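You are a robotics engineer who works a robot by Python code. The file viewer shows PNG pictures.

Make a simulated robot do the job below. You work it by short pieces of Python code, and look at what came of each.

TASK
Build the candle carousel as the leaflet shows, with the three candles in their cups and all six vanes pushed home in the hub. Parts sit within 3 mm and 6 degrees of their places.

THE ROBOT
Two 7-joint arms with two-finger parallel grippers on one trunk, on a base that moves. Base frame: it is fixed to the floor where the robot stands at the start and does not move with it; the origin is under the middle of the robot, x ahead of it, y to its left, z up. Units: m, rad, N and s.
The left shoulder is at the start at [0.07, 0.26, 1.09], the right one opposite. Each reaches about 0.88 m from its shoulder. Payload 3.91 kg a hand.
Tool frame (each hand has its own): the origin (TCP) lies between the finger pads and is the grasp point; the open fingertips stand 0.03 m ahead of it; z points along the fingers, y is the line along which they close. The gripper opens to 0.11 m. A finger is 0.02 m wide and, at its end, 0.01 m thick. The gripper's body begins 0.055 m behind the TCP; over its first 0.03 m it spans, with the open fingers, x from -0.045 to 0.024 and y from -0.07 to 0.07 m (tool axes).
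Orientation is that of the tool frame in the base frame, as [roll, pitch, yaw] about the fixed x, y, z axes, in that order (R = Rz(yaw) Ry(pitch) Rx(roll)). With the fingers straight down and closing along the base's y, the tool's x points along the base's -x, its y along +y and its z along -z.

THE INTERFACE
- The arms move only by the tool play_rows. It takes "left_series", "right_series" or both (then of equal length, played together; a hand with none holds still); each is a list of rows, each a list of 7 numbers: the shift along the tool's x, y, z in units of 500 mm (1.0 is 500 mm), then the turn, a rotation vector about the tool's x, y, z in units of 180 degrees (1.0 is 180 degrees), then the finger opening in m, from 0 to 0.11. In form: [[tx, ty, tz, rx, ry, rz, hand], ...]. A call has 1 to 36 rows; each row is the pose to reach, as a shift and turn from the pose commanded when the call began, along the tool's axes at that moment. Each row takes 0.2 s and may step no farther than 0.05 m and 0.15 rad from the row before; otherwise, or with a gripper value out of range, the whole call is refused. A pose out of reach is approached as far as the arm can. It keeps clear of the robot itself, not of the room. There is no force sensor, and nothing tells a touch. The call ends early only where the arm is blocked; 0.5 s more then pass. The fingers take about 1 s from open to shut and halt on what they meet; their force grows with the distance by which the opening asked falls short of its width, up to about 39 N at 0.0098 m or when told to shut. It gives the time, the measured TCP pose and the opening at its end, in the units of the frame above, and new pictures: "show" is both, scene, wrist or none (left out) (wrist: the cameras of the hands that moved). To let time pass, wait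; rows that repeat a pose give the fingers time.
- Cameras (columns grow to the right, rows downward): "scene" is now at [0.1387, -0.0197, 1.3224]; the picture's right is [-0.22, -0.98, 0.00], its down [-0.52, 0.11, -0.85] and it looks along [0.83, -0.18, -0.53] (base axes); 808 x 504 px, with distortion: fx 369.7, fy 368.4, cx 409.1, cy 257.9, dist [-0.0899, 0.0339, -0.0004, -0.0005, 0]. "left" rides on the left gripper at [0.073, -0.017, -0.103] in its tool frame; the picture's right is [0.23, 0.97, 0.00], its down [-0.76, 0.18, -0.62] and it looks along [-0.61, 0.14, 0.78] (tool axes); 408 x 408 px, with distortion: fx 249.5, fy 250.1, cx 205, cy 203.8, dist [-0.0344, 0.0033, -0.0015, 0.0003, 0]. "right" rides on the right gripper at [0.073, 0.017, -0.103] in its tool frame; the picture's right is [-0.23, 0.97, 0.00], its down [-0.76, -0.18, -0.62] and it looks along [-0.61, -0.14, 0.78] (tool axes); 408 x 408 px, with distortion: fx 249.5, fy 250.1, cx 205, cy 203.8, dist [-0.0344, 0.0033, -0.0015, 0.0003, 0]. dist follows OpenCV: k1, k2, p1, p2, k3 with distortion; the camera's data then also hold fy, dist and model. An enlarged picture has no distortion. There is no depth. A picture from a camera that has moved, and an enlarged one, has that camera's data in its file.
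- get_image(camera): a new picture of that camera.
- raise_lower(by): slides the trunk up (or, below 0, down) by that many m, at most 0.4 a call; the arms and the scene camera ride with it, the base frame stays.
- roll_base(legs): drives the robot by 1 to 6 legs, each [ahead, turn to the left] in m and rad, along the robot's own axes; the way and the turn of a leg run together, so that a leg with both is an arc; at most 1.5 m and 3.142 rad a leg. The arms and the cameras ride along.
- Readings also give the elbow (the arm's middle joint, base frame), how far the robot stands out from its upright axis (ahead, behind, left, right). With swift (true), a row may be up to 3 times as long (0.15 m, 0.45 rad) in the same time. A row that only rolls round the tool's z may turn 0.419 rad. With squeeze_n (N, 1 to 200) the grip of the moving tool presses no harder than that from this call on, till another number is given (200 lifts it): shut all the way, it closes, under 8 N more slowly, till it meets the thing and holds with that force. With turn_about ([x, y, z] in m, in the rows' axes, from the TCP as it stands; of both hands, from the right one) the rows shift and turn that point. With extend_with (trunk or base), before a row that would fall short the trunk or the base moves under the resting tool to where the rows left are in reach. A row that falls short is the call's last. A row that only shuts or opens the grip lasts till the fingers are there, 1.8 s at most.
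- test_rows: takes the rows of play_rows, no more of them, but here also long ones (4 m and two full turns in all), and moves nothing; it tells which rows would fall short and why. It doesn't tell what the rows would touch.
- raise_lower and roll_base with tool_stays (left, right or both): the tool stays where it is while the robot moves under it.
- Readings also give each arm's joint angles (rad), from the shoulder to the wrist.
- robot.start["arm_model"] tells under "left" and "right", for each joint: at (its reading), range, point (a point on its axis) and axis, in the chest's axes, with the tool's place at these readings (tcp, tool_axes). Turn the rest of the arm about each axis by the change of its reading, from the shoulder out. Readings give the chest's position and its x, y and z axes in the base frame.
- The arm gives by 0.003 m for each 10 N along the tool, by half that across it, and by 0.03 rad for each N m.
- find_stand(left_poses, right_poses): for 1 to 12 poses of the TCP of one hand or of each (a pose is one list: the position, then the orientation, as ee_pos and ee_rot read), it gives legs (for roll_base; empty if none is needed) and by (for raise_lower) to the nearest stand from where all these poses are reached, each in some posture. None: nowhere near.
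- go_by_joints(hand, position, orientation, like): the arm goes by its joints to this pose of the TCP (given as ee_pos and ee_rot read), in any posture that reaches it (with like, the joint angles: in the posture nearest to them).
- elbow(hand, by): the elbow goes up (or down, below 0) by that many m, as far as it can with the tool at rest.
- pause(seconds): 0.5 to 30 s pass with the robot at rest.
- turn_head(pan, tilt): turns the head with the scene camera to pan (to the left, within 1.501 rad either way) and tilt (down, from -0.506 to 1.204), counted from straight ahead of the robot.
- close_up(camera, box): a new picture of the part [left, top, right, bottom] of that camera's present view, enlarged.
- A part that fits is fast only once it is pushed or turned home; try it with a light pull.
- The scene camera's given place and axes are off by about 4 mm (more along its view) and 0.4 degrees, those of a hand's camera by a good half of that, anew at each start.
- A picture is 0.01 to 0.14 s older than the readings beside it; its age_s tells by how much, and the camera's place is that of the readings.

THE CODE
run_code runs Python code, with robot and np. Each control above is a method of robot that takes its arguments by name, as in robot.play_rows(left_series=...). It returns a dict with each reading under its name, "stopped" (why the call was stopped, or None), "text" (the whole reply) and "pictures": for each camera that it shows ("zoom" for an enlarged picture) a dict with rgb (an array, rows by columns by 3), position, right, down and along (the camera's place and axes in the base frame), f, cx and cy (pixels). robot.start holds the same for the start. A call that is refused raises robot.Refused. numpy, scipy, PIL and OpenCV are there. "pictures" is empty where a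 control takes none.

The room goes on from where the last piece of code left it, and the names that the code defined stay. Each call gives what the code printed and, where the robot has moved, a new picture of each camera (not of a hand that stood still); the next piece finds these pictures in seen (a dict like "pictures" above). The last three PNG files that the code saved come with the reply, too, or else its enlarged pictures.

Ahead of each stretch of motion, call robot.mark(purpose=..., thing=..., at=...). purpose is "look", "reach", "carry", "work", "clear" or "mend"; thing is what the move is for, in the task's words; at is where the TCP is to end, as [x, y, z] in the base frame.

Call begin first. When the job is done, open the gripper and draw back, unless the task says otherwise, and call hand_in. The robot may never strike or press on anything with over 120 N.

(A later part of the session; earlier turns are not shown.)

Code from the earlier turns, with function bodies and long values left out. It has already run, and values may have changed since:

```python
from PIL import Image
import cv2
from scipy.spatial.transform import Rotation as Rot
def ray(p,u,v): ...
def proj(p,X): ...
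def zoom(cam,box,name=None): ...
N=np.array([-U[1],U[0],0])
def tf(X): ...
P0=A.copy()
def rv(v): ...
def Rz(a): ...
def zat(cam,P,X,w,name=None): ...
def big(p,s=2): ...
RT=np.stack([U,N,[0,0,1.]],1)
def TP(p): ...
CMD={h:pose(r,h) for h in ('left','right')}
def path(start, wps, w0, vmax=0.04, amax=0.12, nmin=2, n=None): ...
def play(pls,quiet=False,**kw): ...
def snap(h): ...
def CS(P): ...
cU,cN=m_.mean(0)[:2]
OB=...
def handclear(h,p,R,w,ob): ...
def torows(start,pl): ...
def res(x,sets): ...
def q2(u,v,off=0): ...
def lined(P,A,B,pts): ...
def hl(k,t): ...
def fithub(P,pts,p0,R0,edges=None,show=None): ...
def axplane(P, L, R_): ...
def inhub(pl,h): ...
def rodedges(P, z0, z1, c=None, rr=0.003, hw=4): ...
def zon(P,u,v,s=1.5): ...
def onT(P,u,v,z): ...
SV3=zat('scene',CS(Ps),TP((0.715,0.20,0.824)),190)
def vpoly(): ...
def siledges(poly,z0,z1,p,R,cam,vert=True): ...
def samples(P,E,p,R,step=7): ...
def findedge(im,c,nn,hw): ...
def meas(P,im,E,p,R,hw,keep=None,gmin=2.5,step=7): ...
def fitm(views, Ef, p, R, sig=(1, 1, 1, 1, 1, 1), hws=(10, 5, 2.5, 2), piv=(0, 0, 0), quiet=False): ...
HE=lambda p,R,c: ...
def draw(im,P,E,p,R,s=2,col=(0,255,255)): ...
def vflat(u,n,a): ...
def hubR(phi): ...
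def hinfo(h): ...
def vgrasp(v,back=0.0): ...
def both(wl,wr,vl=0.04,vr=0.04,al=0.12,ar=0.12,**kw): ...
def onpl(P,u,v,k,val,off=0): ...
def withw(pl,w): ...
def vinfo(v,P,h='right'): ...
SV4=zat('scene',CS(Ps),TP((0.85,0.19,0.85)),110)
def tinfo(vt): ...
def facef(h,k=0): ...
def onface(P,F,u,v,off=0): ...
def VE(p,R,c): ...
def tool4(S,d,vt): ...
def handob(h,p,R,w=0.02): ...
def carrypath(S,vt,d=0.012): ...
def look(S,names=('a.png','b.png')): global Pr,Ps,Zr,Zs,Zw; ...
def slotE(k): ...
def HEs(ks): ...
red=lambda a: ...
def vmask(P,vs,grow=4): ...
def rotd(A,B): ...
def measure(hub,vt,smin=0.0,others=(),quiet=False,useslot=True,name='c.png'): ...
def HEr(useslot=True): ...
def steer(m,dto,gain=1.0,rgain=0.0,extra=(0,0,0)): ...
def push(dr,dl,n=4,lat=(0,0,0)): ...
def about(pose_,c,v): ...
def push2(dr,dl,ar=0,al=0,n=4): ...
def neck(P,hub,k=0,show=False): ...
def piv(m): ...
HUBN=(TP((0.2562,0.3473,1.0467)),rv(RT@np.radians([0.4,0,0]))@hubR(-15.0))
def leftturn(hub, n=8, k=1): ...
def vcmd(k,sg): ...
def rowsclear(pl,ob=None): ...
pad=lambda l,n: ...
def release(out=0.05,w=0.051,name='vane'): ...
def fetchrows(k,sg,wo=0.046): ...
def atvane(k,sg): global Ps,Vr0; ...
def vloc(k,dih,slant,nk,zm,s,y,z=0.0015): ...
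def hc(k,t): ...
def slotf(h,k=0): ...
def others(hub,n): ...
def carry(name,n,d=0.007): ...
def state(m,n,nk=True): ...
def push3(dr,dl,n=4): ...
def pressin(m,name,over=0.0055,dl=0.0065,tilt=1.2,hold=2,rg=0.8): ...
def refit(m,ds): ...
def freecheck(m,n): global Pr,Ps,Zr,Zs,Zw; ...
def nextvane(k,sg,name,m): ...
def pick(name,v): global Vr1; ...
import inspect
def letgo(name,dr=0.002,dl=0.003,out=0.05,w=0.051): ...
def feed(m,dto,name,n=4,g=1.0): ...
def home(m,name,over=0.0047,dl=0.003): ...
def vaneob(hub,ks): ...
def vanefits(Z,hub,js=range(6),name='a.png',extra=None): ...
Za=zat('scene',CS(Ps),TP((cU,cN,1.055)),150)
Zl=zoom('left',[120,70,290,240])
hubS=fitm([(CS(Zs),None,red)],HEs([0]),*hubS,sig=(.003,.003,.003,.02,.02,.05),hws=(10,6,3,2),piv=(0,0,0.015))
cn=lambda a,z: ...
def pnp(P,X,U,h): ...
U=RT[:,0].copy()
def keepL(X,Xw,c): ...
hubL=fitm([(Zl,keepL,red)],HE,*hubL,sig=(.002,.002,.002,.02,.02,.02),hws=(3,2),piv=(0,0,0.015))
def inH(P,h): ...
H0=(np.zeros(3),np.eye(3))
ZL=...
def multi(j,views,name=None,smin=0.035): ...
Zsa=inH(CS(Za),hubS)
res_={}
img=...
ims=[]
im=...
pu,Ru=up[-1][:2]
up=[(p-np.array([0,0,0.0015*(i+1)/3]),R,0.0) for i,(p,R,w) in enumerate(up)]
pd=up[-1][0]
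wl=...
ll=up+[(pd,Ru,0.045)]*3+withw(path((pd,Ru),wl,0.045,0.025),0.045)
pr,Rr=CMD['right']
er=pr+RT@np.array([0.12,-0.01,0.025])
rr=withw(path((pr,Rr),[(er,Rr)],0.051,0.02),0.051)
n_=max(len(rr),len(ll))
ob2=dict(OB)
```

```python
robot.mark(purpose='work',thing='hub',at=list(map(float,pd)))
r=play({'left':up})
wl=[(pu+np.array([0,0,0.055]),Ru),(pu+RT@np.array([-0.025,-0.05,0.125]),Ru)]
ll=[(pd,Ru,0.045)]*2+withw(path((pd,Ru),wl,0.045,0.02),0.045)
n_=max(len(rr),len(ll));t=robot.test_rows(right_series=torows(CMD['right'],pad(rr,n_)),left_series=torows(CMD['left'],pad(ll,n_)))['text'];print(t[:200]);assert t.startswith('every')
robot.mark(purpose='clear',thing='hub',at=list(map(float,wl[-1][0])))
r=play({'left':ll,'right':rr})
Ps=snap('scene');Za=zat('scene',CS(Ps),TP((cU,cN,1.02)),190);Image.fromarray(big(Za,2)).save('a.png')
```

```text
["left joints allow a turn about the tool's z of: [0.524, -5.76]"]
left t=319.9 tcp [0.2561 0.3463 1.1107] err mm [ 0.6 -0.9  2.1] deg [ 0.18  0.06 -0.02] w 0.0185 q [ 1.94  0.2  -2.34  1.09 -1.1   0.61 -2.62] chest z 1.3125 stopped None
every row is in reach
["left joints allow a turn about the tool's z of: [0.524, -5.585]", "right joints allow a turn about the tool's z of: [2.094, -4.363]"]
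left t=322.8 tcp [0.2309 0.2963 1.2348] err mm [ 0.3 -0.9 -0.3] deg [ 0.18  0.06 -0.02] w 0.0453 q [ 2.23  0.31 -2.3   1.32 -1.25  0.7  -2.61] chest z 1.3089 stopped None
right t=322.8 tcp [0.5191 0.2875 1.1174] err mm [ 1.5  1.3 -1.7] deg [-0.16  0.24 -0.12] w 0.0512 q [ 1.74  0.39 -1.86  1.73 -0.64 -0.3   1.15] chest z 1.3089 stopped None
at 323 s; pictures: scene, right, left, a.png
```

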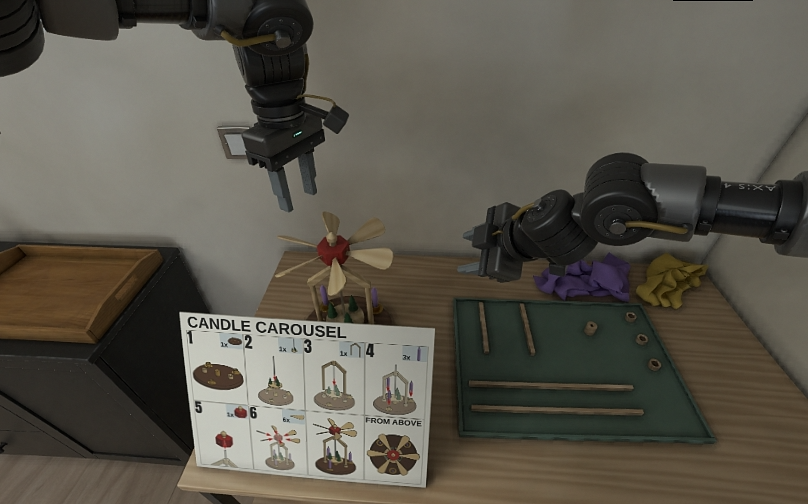

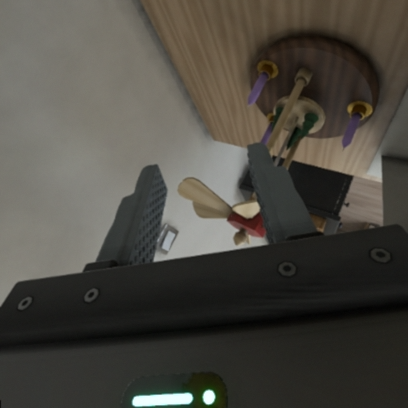

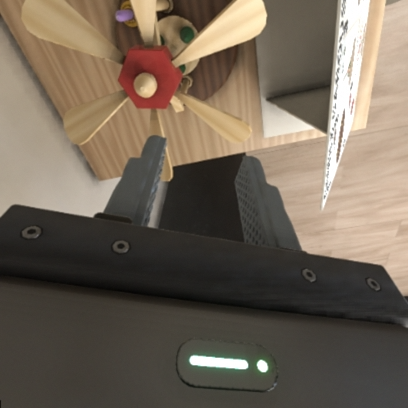

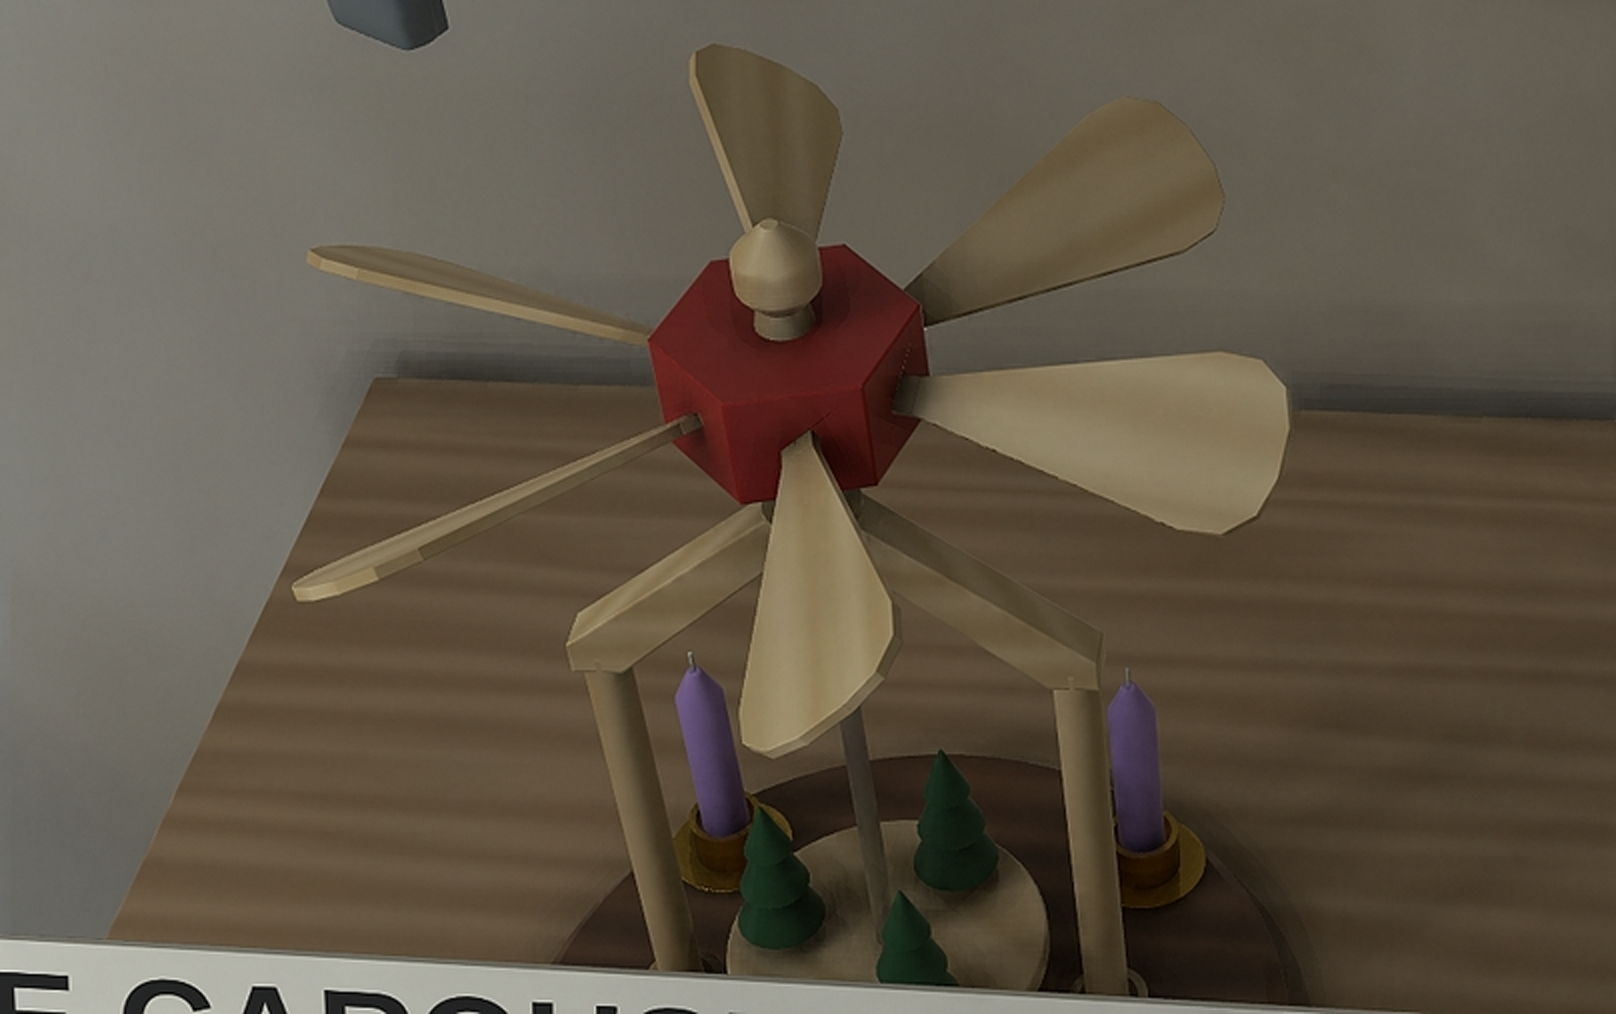

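```python
Zs=zat('scene',CS(Ps),TP((cU,cN,1.06)),68)
hubS=fitm([(CS(Zs),None,red)],HEs([0]),*HUBN,sig=(.003,.003,.003,.02,.02,.05),hws=(14,10,6,3,2),piv=(0,0,0.015));print(hinfo(hubS))
neck(CS(Zs),hubS,0)
Za=zat('scene',CS(Ps),TP((cU,cN,1.055)),150);Zsa=inH(CS(Za),hubS)
Zl=zoom('left',[105,30,195,120]);Zl2=zoom('left',[10,0,280,200])
h0=(hubS[0]+(hubL[0]-TP((0.2568,0.3463,1.0467))),hubS[1])
hubL2=fitm([(Zl,None,red)],HE,*h0,sig=(.004,.004,.004,.015,.015,.03),hws=(20,14,8,4,2),piv=(0,0,0.015));print(hinfo(hubL2))
Pl2=inH(Zl2,hubL2);res_={}
for j in range(6): res_[j]=multi(j,[Pl2,Zsa])
img=big(Za,2).copy();im2=big(Zl2,4).copy()
for j in res_: img=draw(img,Zsa,VE(*res_[j],Zsa['position']),*res_[j])
Image.fromarray(img).save('a.png');Image.fromarray(im2).save('b.png')
Zq=zoom('scene',[300,405,435,490]);Zr_=zoom('right',[235,25,395,185])
Image.fromarray(np.hstack([cv2.resize(Zq['rgb'],(1300,816),interpolation=cv2.INTER_CUBIC),big(Zr_,2)])).save('c.png')
```

```text
fit n=135 inl=132 mad=0.12 moved [ 0.3 -1.3 -0.1] [ 0.4  0.2 -0.1]
[0.2569 0.3484 1.0466] phi -15.0 lean [0.2 0. ]
  NECK: seam at 5.25 mm (contrast 0.093), red ends at 0.05 -> shows 5.20
  fit n=116 inl=113 mad=0.12 moved [ 0.3  0.2 -0.6] [-0.3 -0.2 -0.7]
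[0.2593 0.3501 1.0411] phi -15.8 lean [ 0.1 -0.3]
  fit n=64 inl=58 mad=0.12 moved [-0.2  0.1  0. ] [-0.1 -0.8 -1. ]
slot -0: depth -14.4 rot [-0.1  1.5 -1. ]
  fit n=59 inl=56 mad=0.19 moved [-0.7  0.1 -0. ] [-0.1 -0.3 -1.8]
slot -1: depth -14.9 rot [-0.1  2.  -1.8]
  fit n=56 inl=55 mad=0.05 moved [-0.1  0.   0. ] [ 0.1 -0.5 -1.3]
slot -2: depth -14.3 rot [ 0.1  1.8 -1.3]
  fit n=66 inl=62 mad=0.09 moved [-1.   0.  -0.1] [ 0.1 -0.7 -1.1]
slot -3: depth -15.2 rot [ 0.1  1.6 -1.1]
  fit n=59 inl=56 mad=0.12 moved [-1.5  0.1 -0. ] [-0.1 -1.  -1.3]
slot -4: depth -15.7 rot [-0.2  1.3 -1.3]
  fit n=90 inl=69 mad=0.15 moved [-0.7  0.2 -0. ] [ 0.  -0.5 -1.7]
slot -5: depth -14.9 rot [-0.   1.8 -1.7]
at 323 s; pictures: a.png, b.png
```

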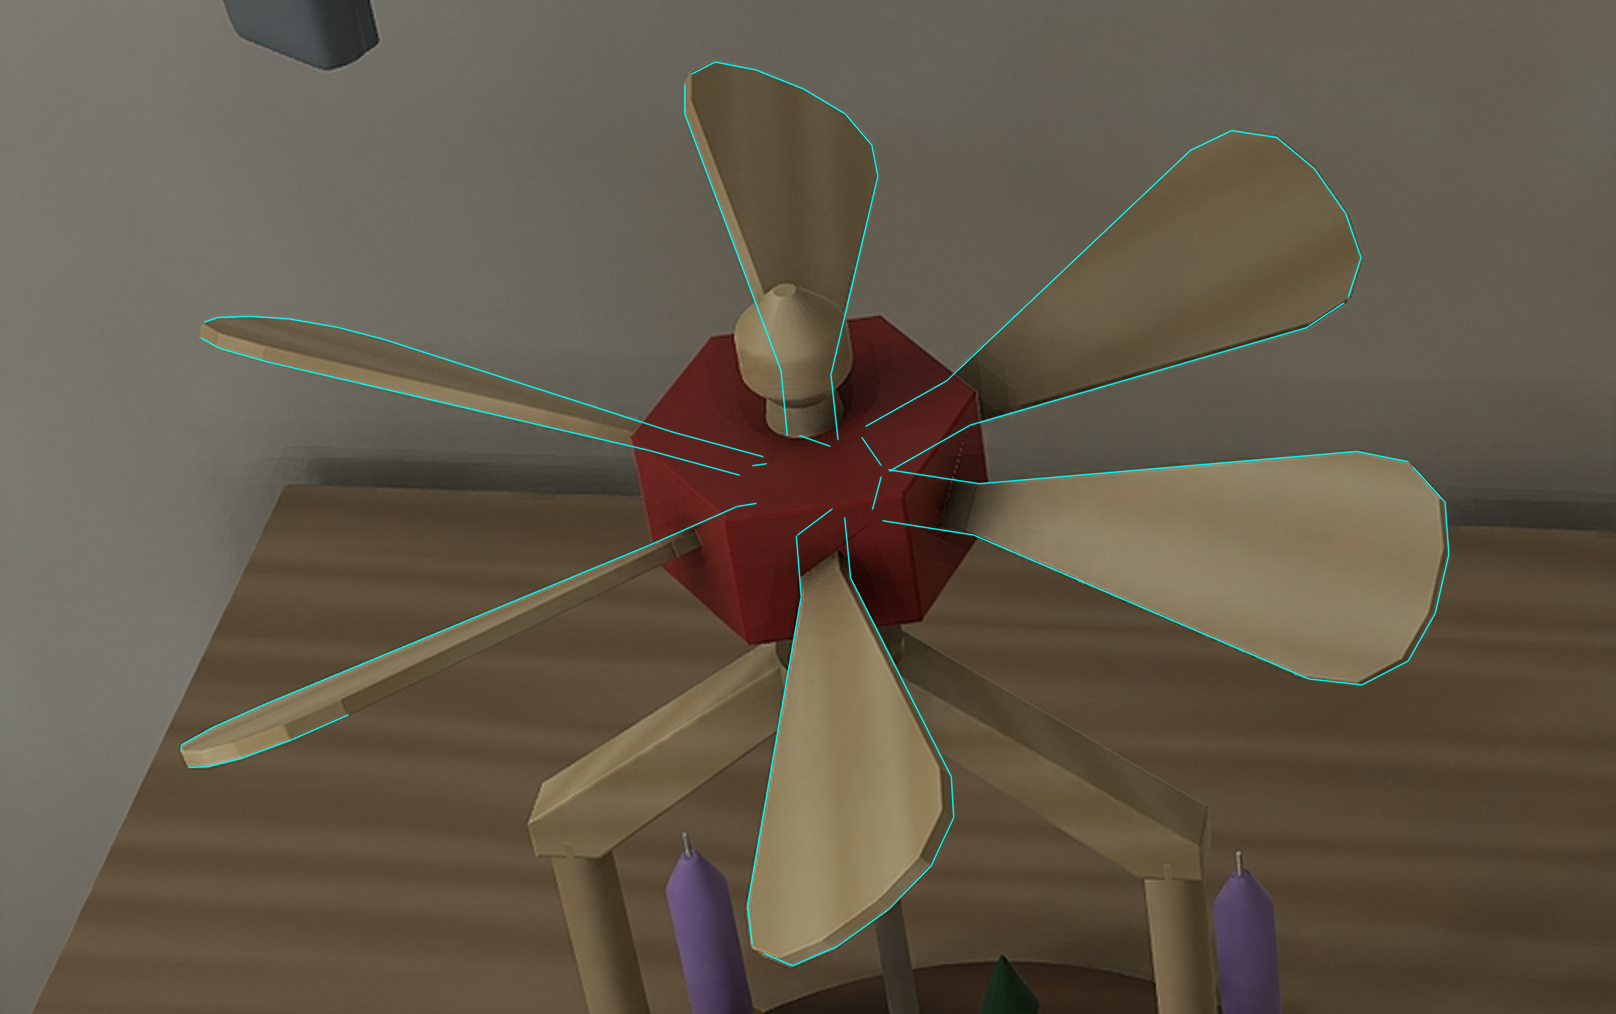

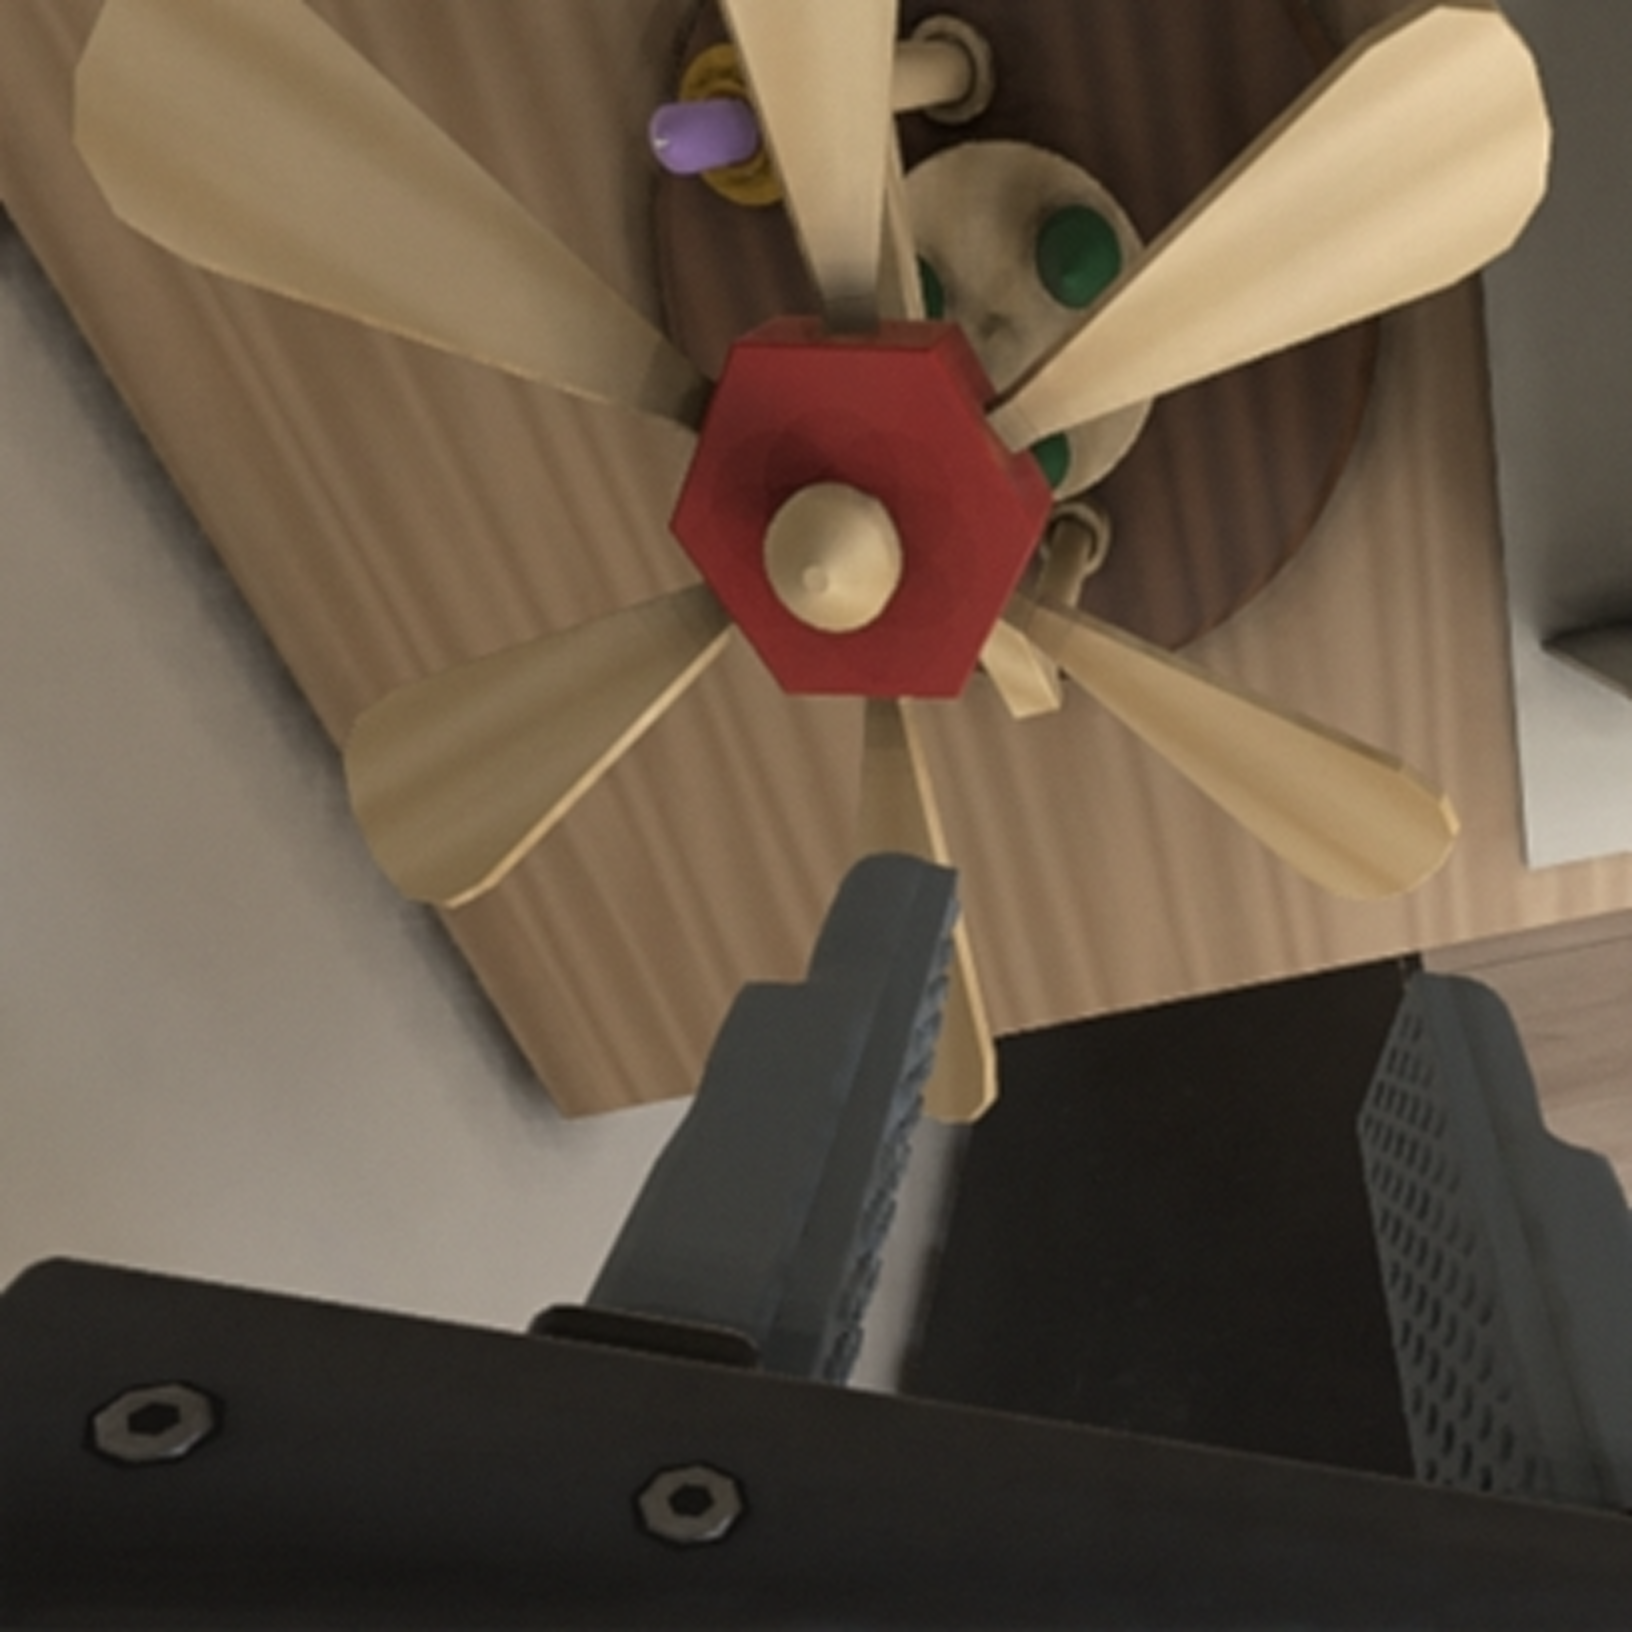

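```python
def onN(P,c,n):
    o=np.array(P['position']);d=ray(P,*c) if len(inspect.signature(ray).parameters)==3 else ray(P,c)
    d=d[1] if isinstance(d,tuple) else d
    t=(n-tf(o)[1])/(d@N);return tf(o+t*d)
Zc=CS(Za)
for nm,c,n in (('L shoulder',(568,845),cN-0.006),('R shoulder',(1168,865),cN-0.006),('wick A',(685,833),0.411),('wick B',(1238,853),0.409)):
    print(nm,np.round(onN(Zc,(c[0]/2-.25,c[1]/2-.25),n),4))
print(OB['arch'][:, :3].max(0), OB['arch'][:,:3].min(0))
import os;print(sorted(os.listdir('.'))[:80])
```

```text
L shoulder [0.1962 0.3417 0.9694]
R shoulder [0.3166 0.3417 0.9692]
wick A [0.1941 0.411  0.9039]
wick B [0.3189 0.409  0.9052]
[0.3173 0.3477 1.012 ] [0.1973 0.3477 0.82  ]
['.link', '.mark', '.new', '.shown', 'a.png', 'b.png', 'c.png', 'd.png', 'now.json', 'pics', 'printed.txt', 'x1.png', 'x2.png', 'x3.png']
at 323 s; pictures: none, as the robot has not moved
```

View /workdir/runs/start0/c.png

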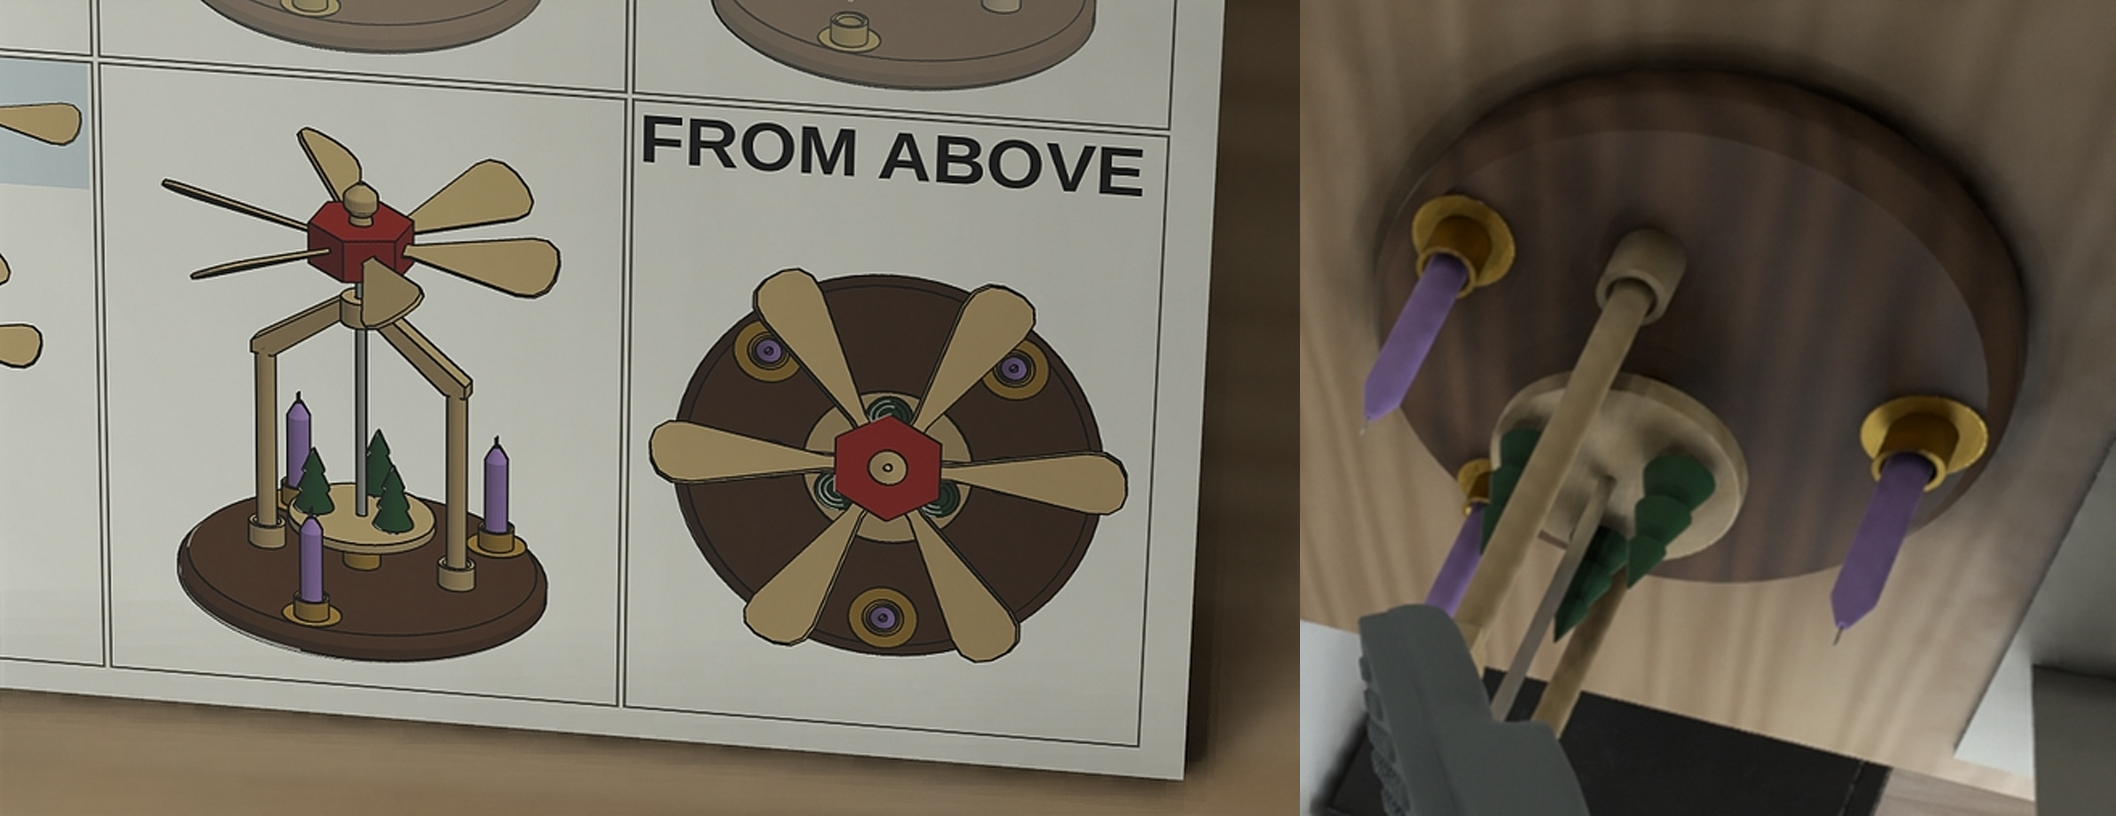

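```python
fs=sorted(os.listdir('pics'),key=lambda f:os.path.getmtime('pics/'+f));print(len(fs),fs[:6],fs[-6:])
cands=[(k,v_) for k,v_ in globals().items() if isinstance(v_,dict) and 'rgb' in v_ and 'position' in v_ and v_['rgb'].shape[1]==808]
for k,v_ in cands: print(k,np.round(tf(v_['position']),3),round(v_['f']))
```

```text
1936 ['669_zoom.json', '222_right.json', '220_scene.json', '001_scene.png', '408_zoom.png', '122_zoom.png'] ['604_right.png', '545_zoom.json', '620_scene.png', '840_scene.png', '439_right.json', '793_scene.json']
S1 [ 0.39  -0.208  1.528] 2529
S2 [-0.392 -0.143  1.56 ] 370
Z2a [-0.392 -0.143  1.56 ] 2196
Z2b [-0.392 -0.143  1.56 ] 1830
S3 [ 0.428 -0.203  1.528] 1461
Z3b [ 0.331 -0.237  1.56 ] 2122
S4 [ 0.395 -0.23   1.543] 370
Z4 [ 0.395 -0.23   1.543] 861
S8 [ 0.395 -0.23   1.544] 370
B8 [ 0.395 -0.23   1.544] 1460
B8b [ 0.395 -0.23   1.544] 1407
S9 [ 0.395 -0.229  1.543] 370
B9 [ 0.395 -0.229  1.543] 2157
S11 [ 0.395 -0.23   1.543] 370
B11 [ 0.395 -0.23   1.543] 1715
Bw [ 0.395 -0.23   1.543] 764
S13 [ 0.379 -0.234  1.542] 370
B13 [ 0.379 -0.234  1.542] 1219
S18 [ 0.379 -0.234  1.452] 370
B18 [ 0.379 -0.234  1.452] 1434
S19 [ 0.378 -0.235  1.452] 370
B19 [ 0.378 -0.235  1.452] 2133
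S20 [ 0.378 -0.234  1.452] 370
B20 [ 0.378 -0.234  1.452] 1810
S31 [ 0.384 -0.212  1.535] 370
B31 [ 0.384 -0.212  1.535] 1476
Ps [ 0.421 -0.206  1.527] 370
Zc [ 0.428 -0.203  1.524] 1955
Zs [ 0.421 -0.206  1.527] 4339
Zsc [ 0.39  -0.208  1.529] 3721
Zt [ 0.384 -0.212  1.535] 4225
Za [ 0.421 -0.206  1.527] 1955
Zs0 [ 0.384 -0.214  1.533] 2282
Zs1 [ 0.383 -0.212  1.532] 2282
Zl5 [ 0.383 -0.212  1.532] 3388
SV1 [ 0.383 -0.212  1.532] 2529
SV2 [ 0.383 -0.212  1.532] 2429
Hs0 [ 0.383 -0.212  1.532] 3723
SV3 [ 0.42  -0.206  1.532] 1461
Hs1 [ 0.42  -0.206  1.532] 3687
H1 [ 0.428 -0.203  1.528] 3687
Hs2 [ 0.421 -0.206  1.533] 3276
SV4 [ 0.421 -0.206  1.533] 2457
H2 [ 0.428 -0.203  1.529] 3276
Zb [ 0.421 -0.207  1.527] 4919
Zc_ [ 0.421 -0.207  1.527] 5455
Zn [ 0.421 -0.206  1.534] 2676
Nc [ 0.428 -0.204  1.524] 5455
Zsa [-1.08  -0.295  0.477] 1955
Zq [ 0.421 -0.206  1.527] 2029
at 323 s; pictures: none, as the robot has not moved
```

```python
def rect(P,n=0.345,u0=0.15,u1=0.37,z0=0.80,z1=1.09,s=0.00025):
    uu,zz=np.meshgrid(np.arange(u0,u1,s),np.arange(z1,z0,-s));G=P0+uu[...,None]*U+n*N+zz[...,None]*np.array([0,0,1.]) - np.array([0,0,P0[2]])
    c=proj(P,G.reshape(-1,3)).astype(np.float32).reshape(*uu.shape,2);return cv2.remap(P['rgb'],c[...,0],c[...,1],cv2.INTER_CUBIC)
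Zn_=zat('scene',CS(Ps),TP((cU,cN,0.97)),200)
A_=rect(CS(SV3));B_=rect(CS(Zn_))
if A_[600:,:].mean()<5: A_=rect(CS(SV4))
Image.fromarray(np.hstack([A_,B_])).save('a.png')
def shift(y0,y1,x0,x1):
    a=cv2.cvtColor(A_,cv2.COLOR_RGB2GRAY);b=cv2.cvtColor(B_,cv2.COLOR_RGB2GRAY);t=a[y0:y1,x0:x1];R_=cv2.matchTemplate(b[y0-25:y1+25,x0-25:x1+25],t,cv2.TM_CCOEFF_NORMED);i=np.unravel_index(R_.argmax(),R_.shape);return (i[1]-25)*.25,-(i[0]-25)*.25,round(float(R_.max()),2)
print('L shoulder',shift(430,520,140,240),'R shoulder',shift(430,520,620,700))
Ps=snap('scene')
```

```text
L shoulder (np.float64(-6.25), np.float64(6.25), 1.0) R shoulder (np.float64(-6.25), np.float64(6.25), 1.0)
at 323 s; pictures: a.png
```

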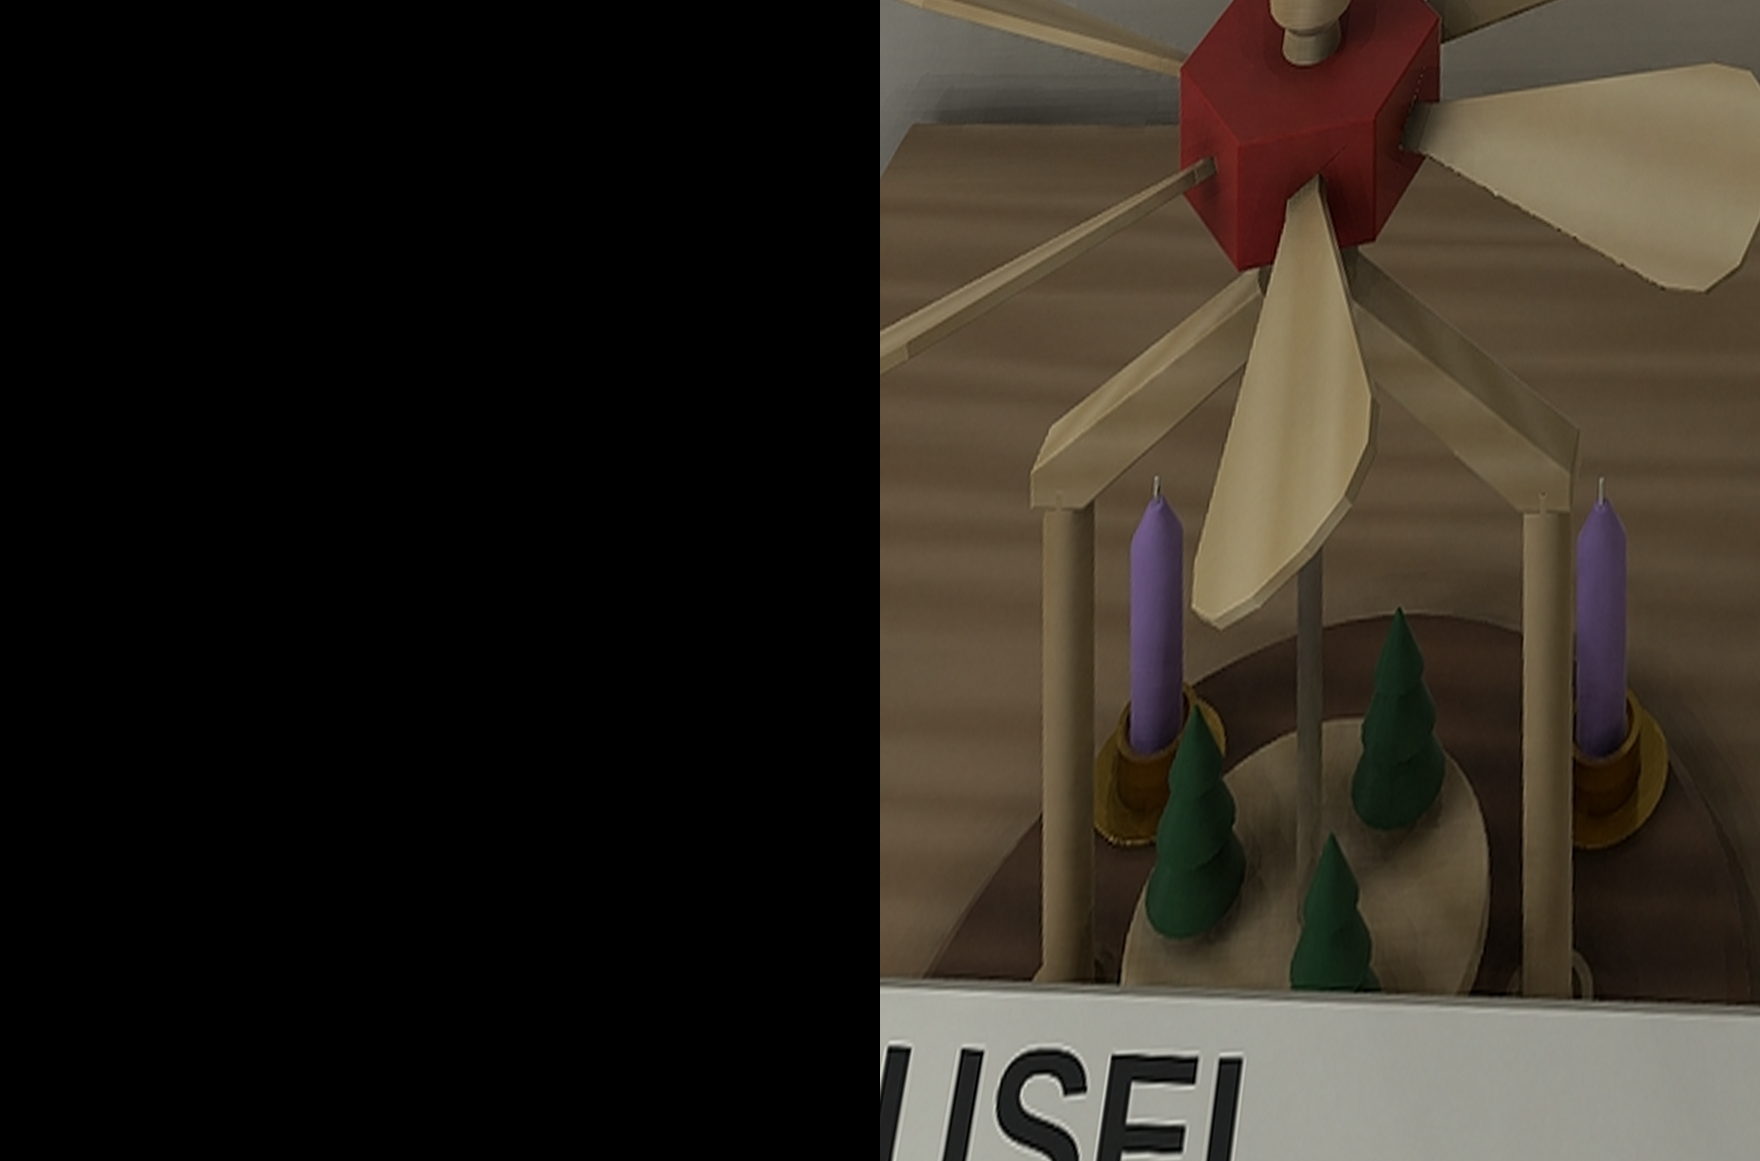

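```python
L=[]
for nm in ('B31','Zs0','Zs1','Hs1','Hs2'):
    A_=rect(CS(globals()[nm]));L.append(A_)
    print(nm,'L',shift(430,520,140,240),'R',shift(430,520,620,700),'cupA',shift(740,850,215,300),'cupB',shift(740,850,700,790))
L.append(B_)
Image.fromarray(cv2.resize(np.vstack([np.hstack(L[:3]),np.hstack(L[3:])]),None,fx=0.62,fy=0.62,interpolation=cv2.INTER_AREA)).save('a.png');Ps=snap('scene')
```

```text
B31 L (np.float64(-0.25), np.float64(-0.75), 0.96) R (np.float64(-0.25), np.float64(-0.75), 0.94) cupA (np.float64(0.0), np.float64(2.25), 0.47) cupB (np.float64(4.0), np.float64(-0.25), 0.95)
Zs0 L (np.float64(-0.25), np.float64(-0.5), 0.96) R (np.float64(-0.25), np.float64(-0.75), 0.95) cupA (np.float64(0.0), np.float64(2.25), 0.53) cupB (np.float64(3.75), np.float64(0.0), 0.94)
Zs1 L (np.float64(-0.5), np.float64(-0.75), 0.96) R (np.float64(-0.25), np.float64(-1.0), 0.95) cupA (np.float64(0.0), np.float64(2.25), 0.55) cupB (np.float64(3.75), np.float64(-0.25), 0.94)
Hs1 L (np.float64(-6.25), np.float64(6.25), 1.0) R (np.float64(-6.25), np.float64(6.25), 1.0) cupA (np.float64(-6.25), np.float64(6.25), 1.0) cupB (np.float64(-6.25), np.float64(6.25), 1.0)
Hs2 L (np.float64(-6.25), np.float64(6.25), 1.0) R (np.float64(-6.25), np.float64(6.25), 1.0) cupA (np.float64(-6.25), np.float64(6.25), 1.0) cupB (np.float64(-6.25), np.float64(6.25), 1.0)
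at 323 s; pictures: a.png
```

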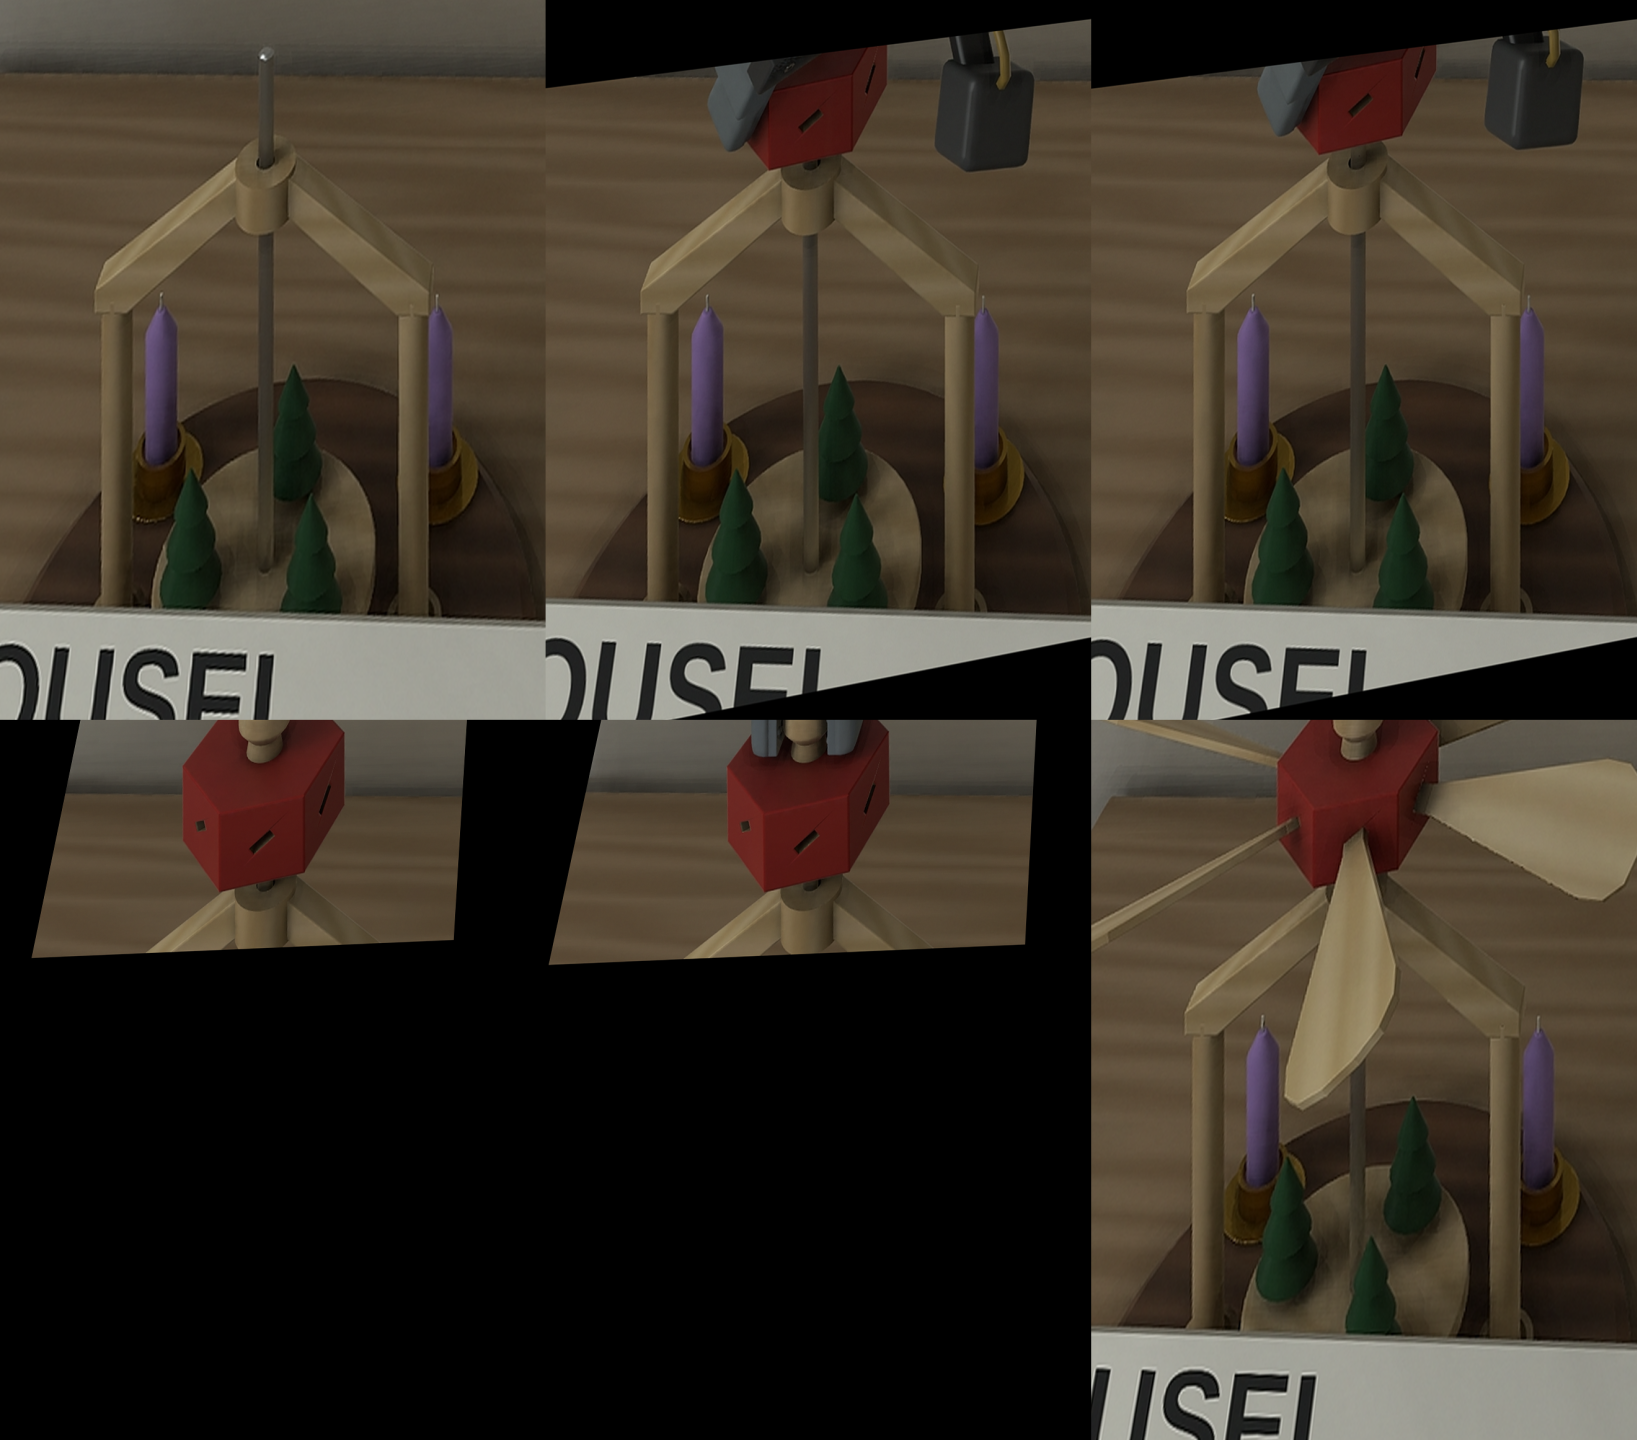

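Request:
hand_in()

```text
Handed in.
```

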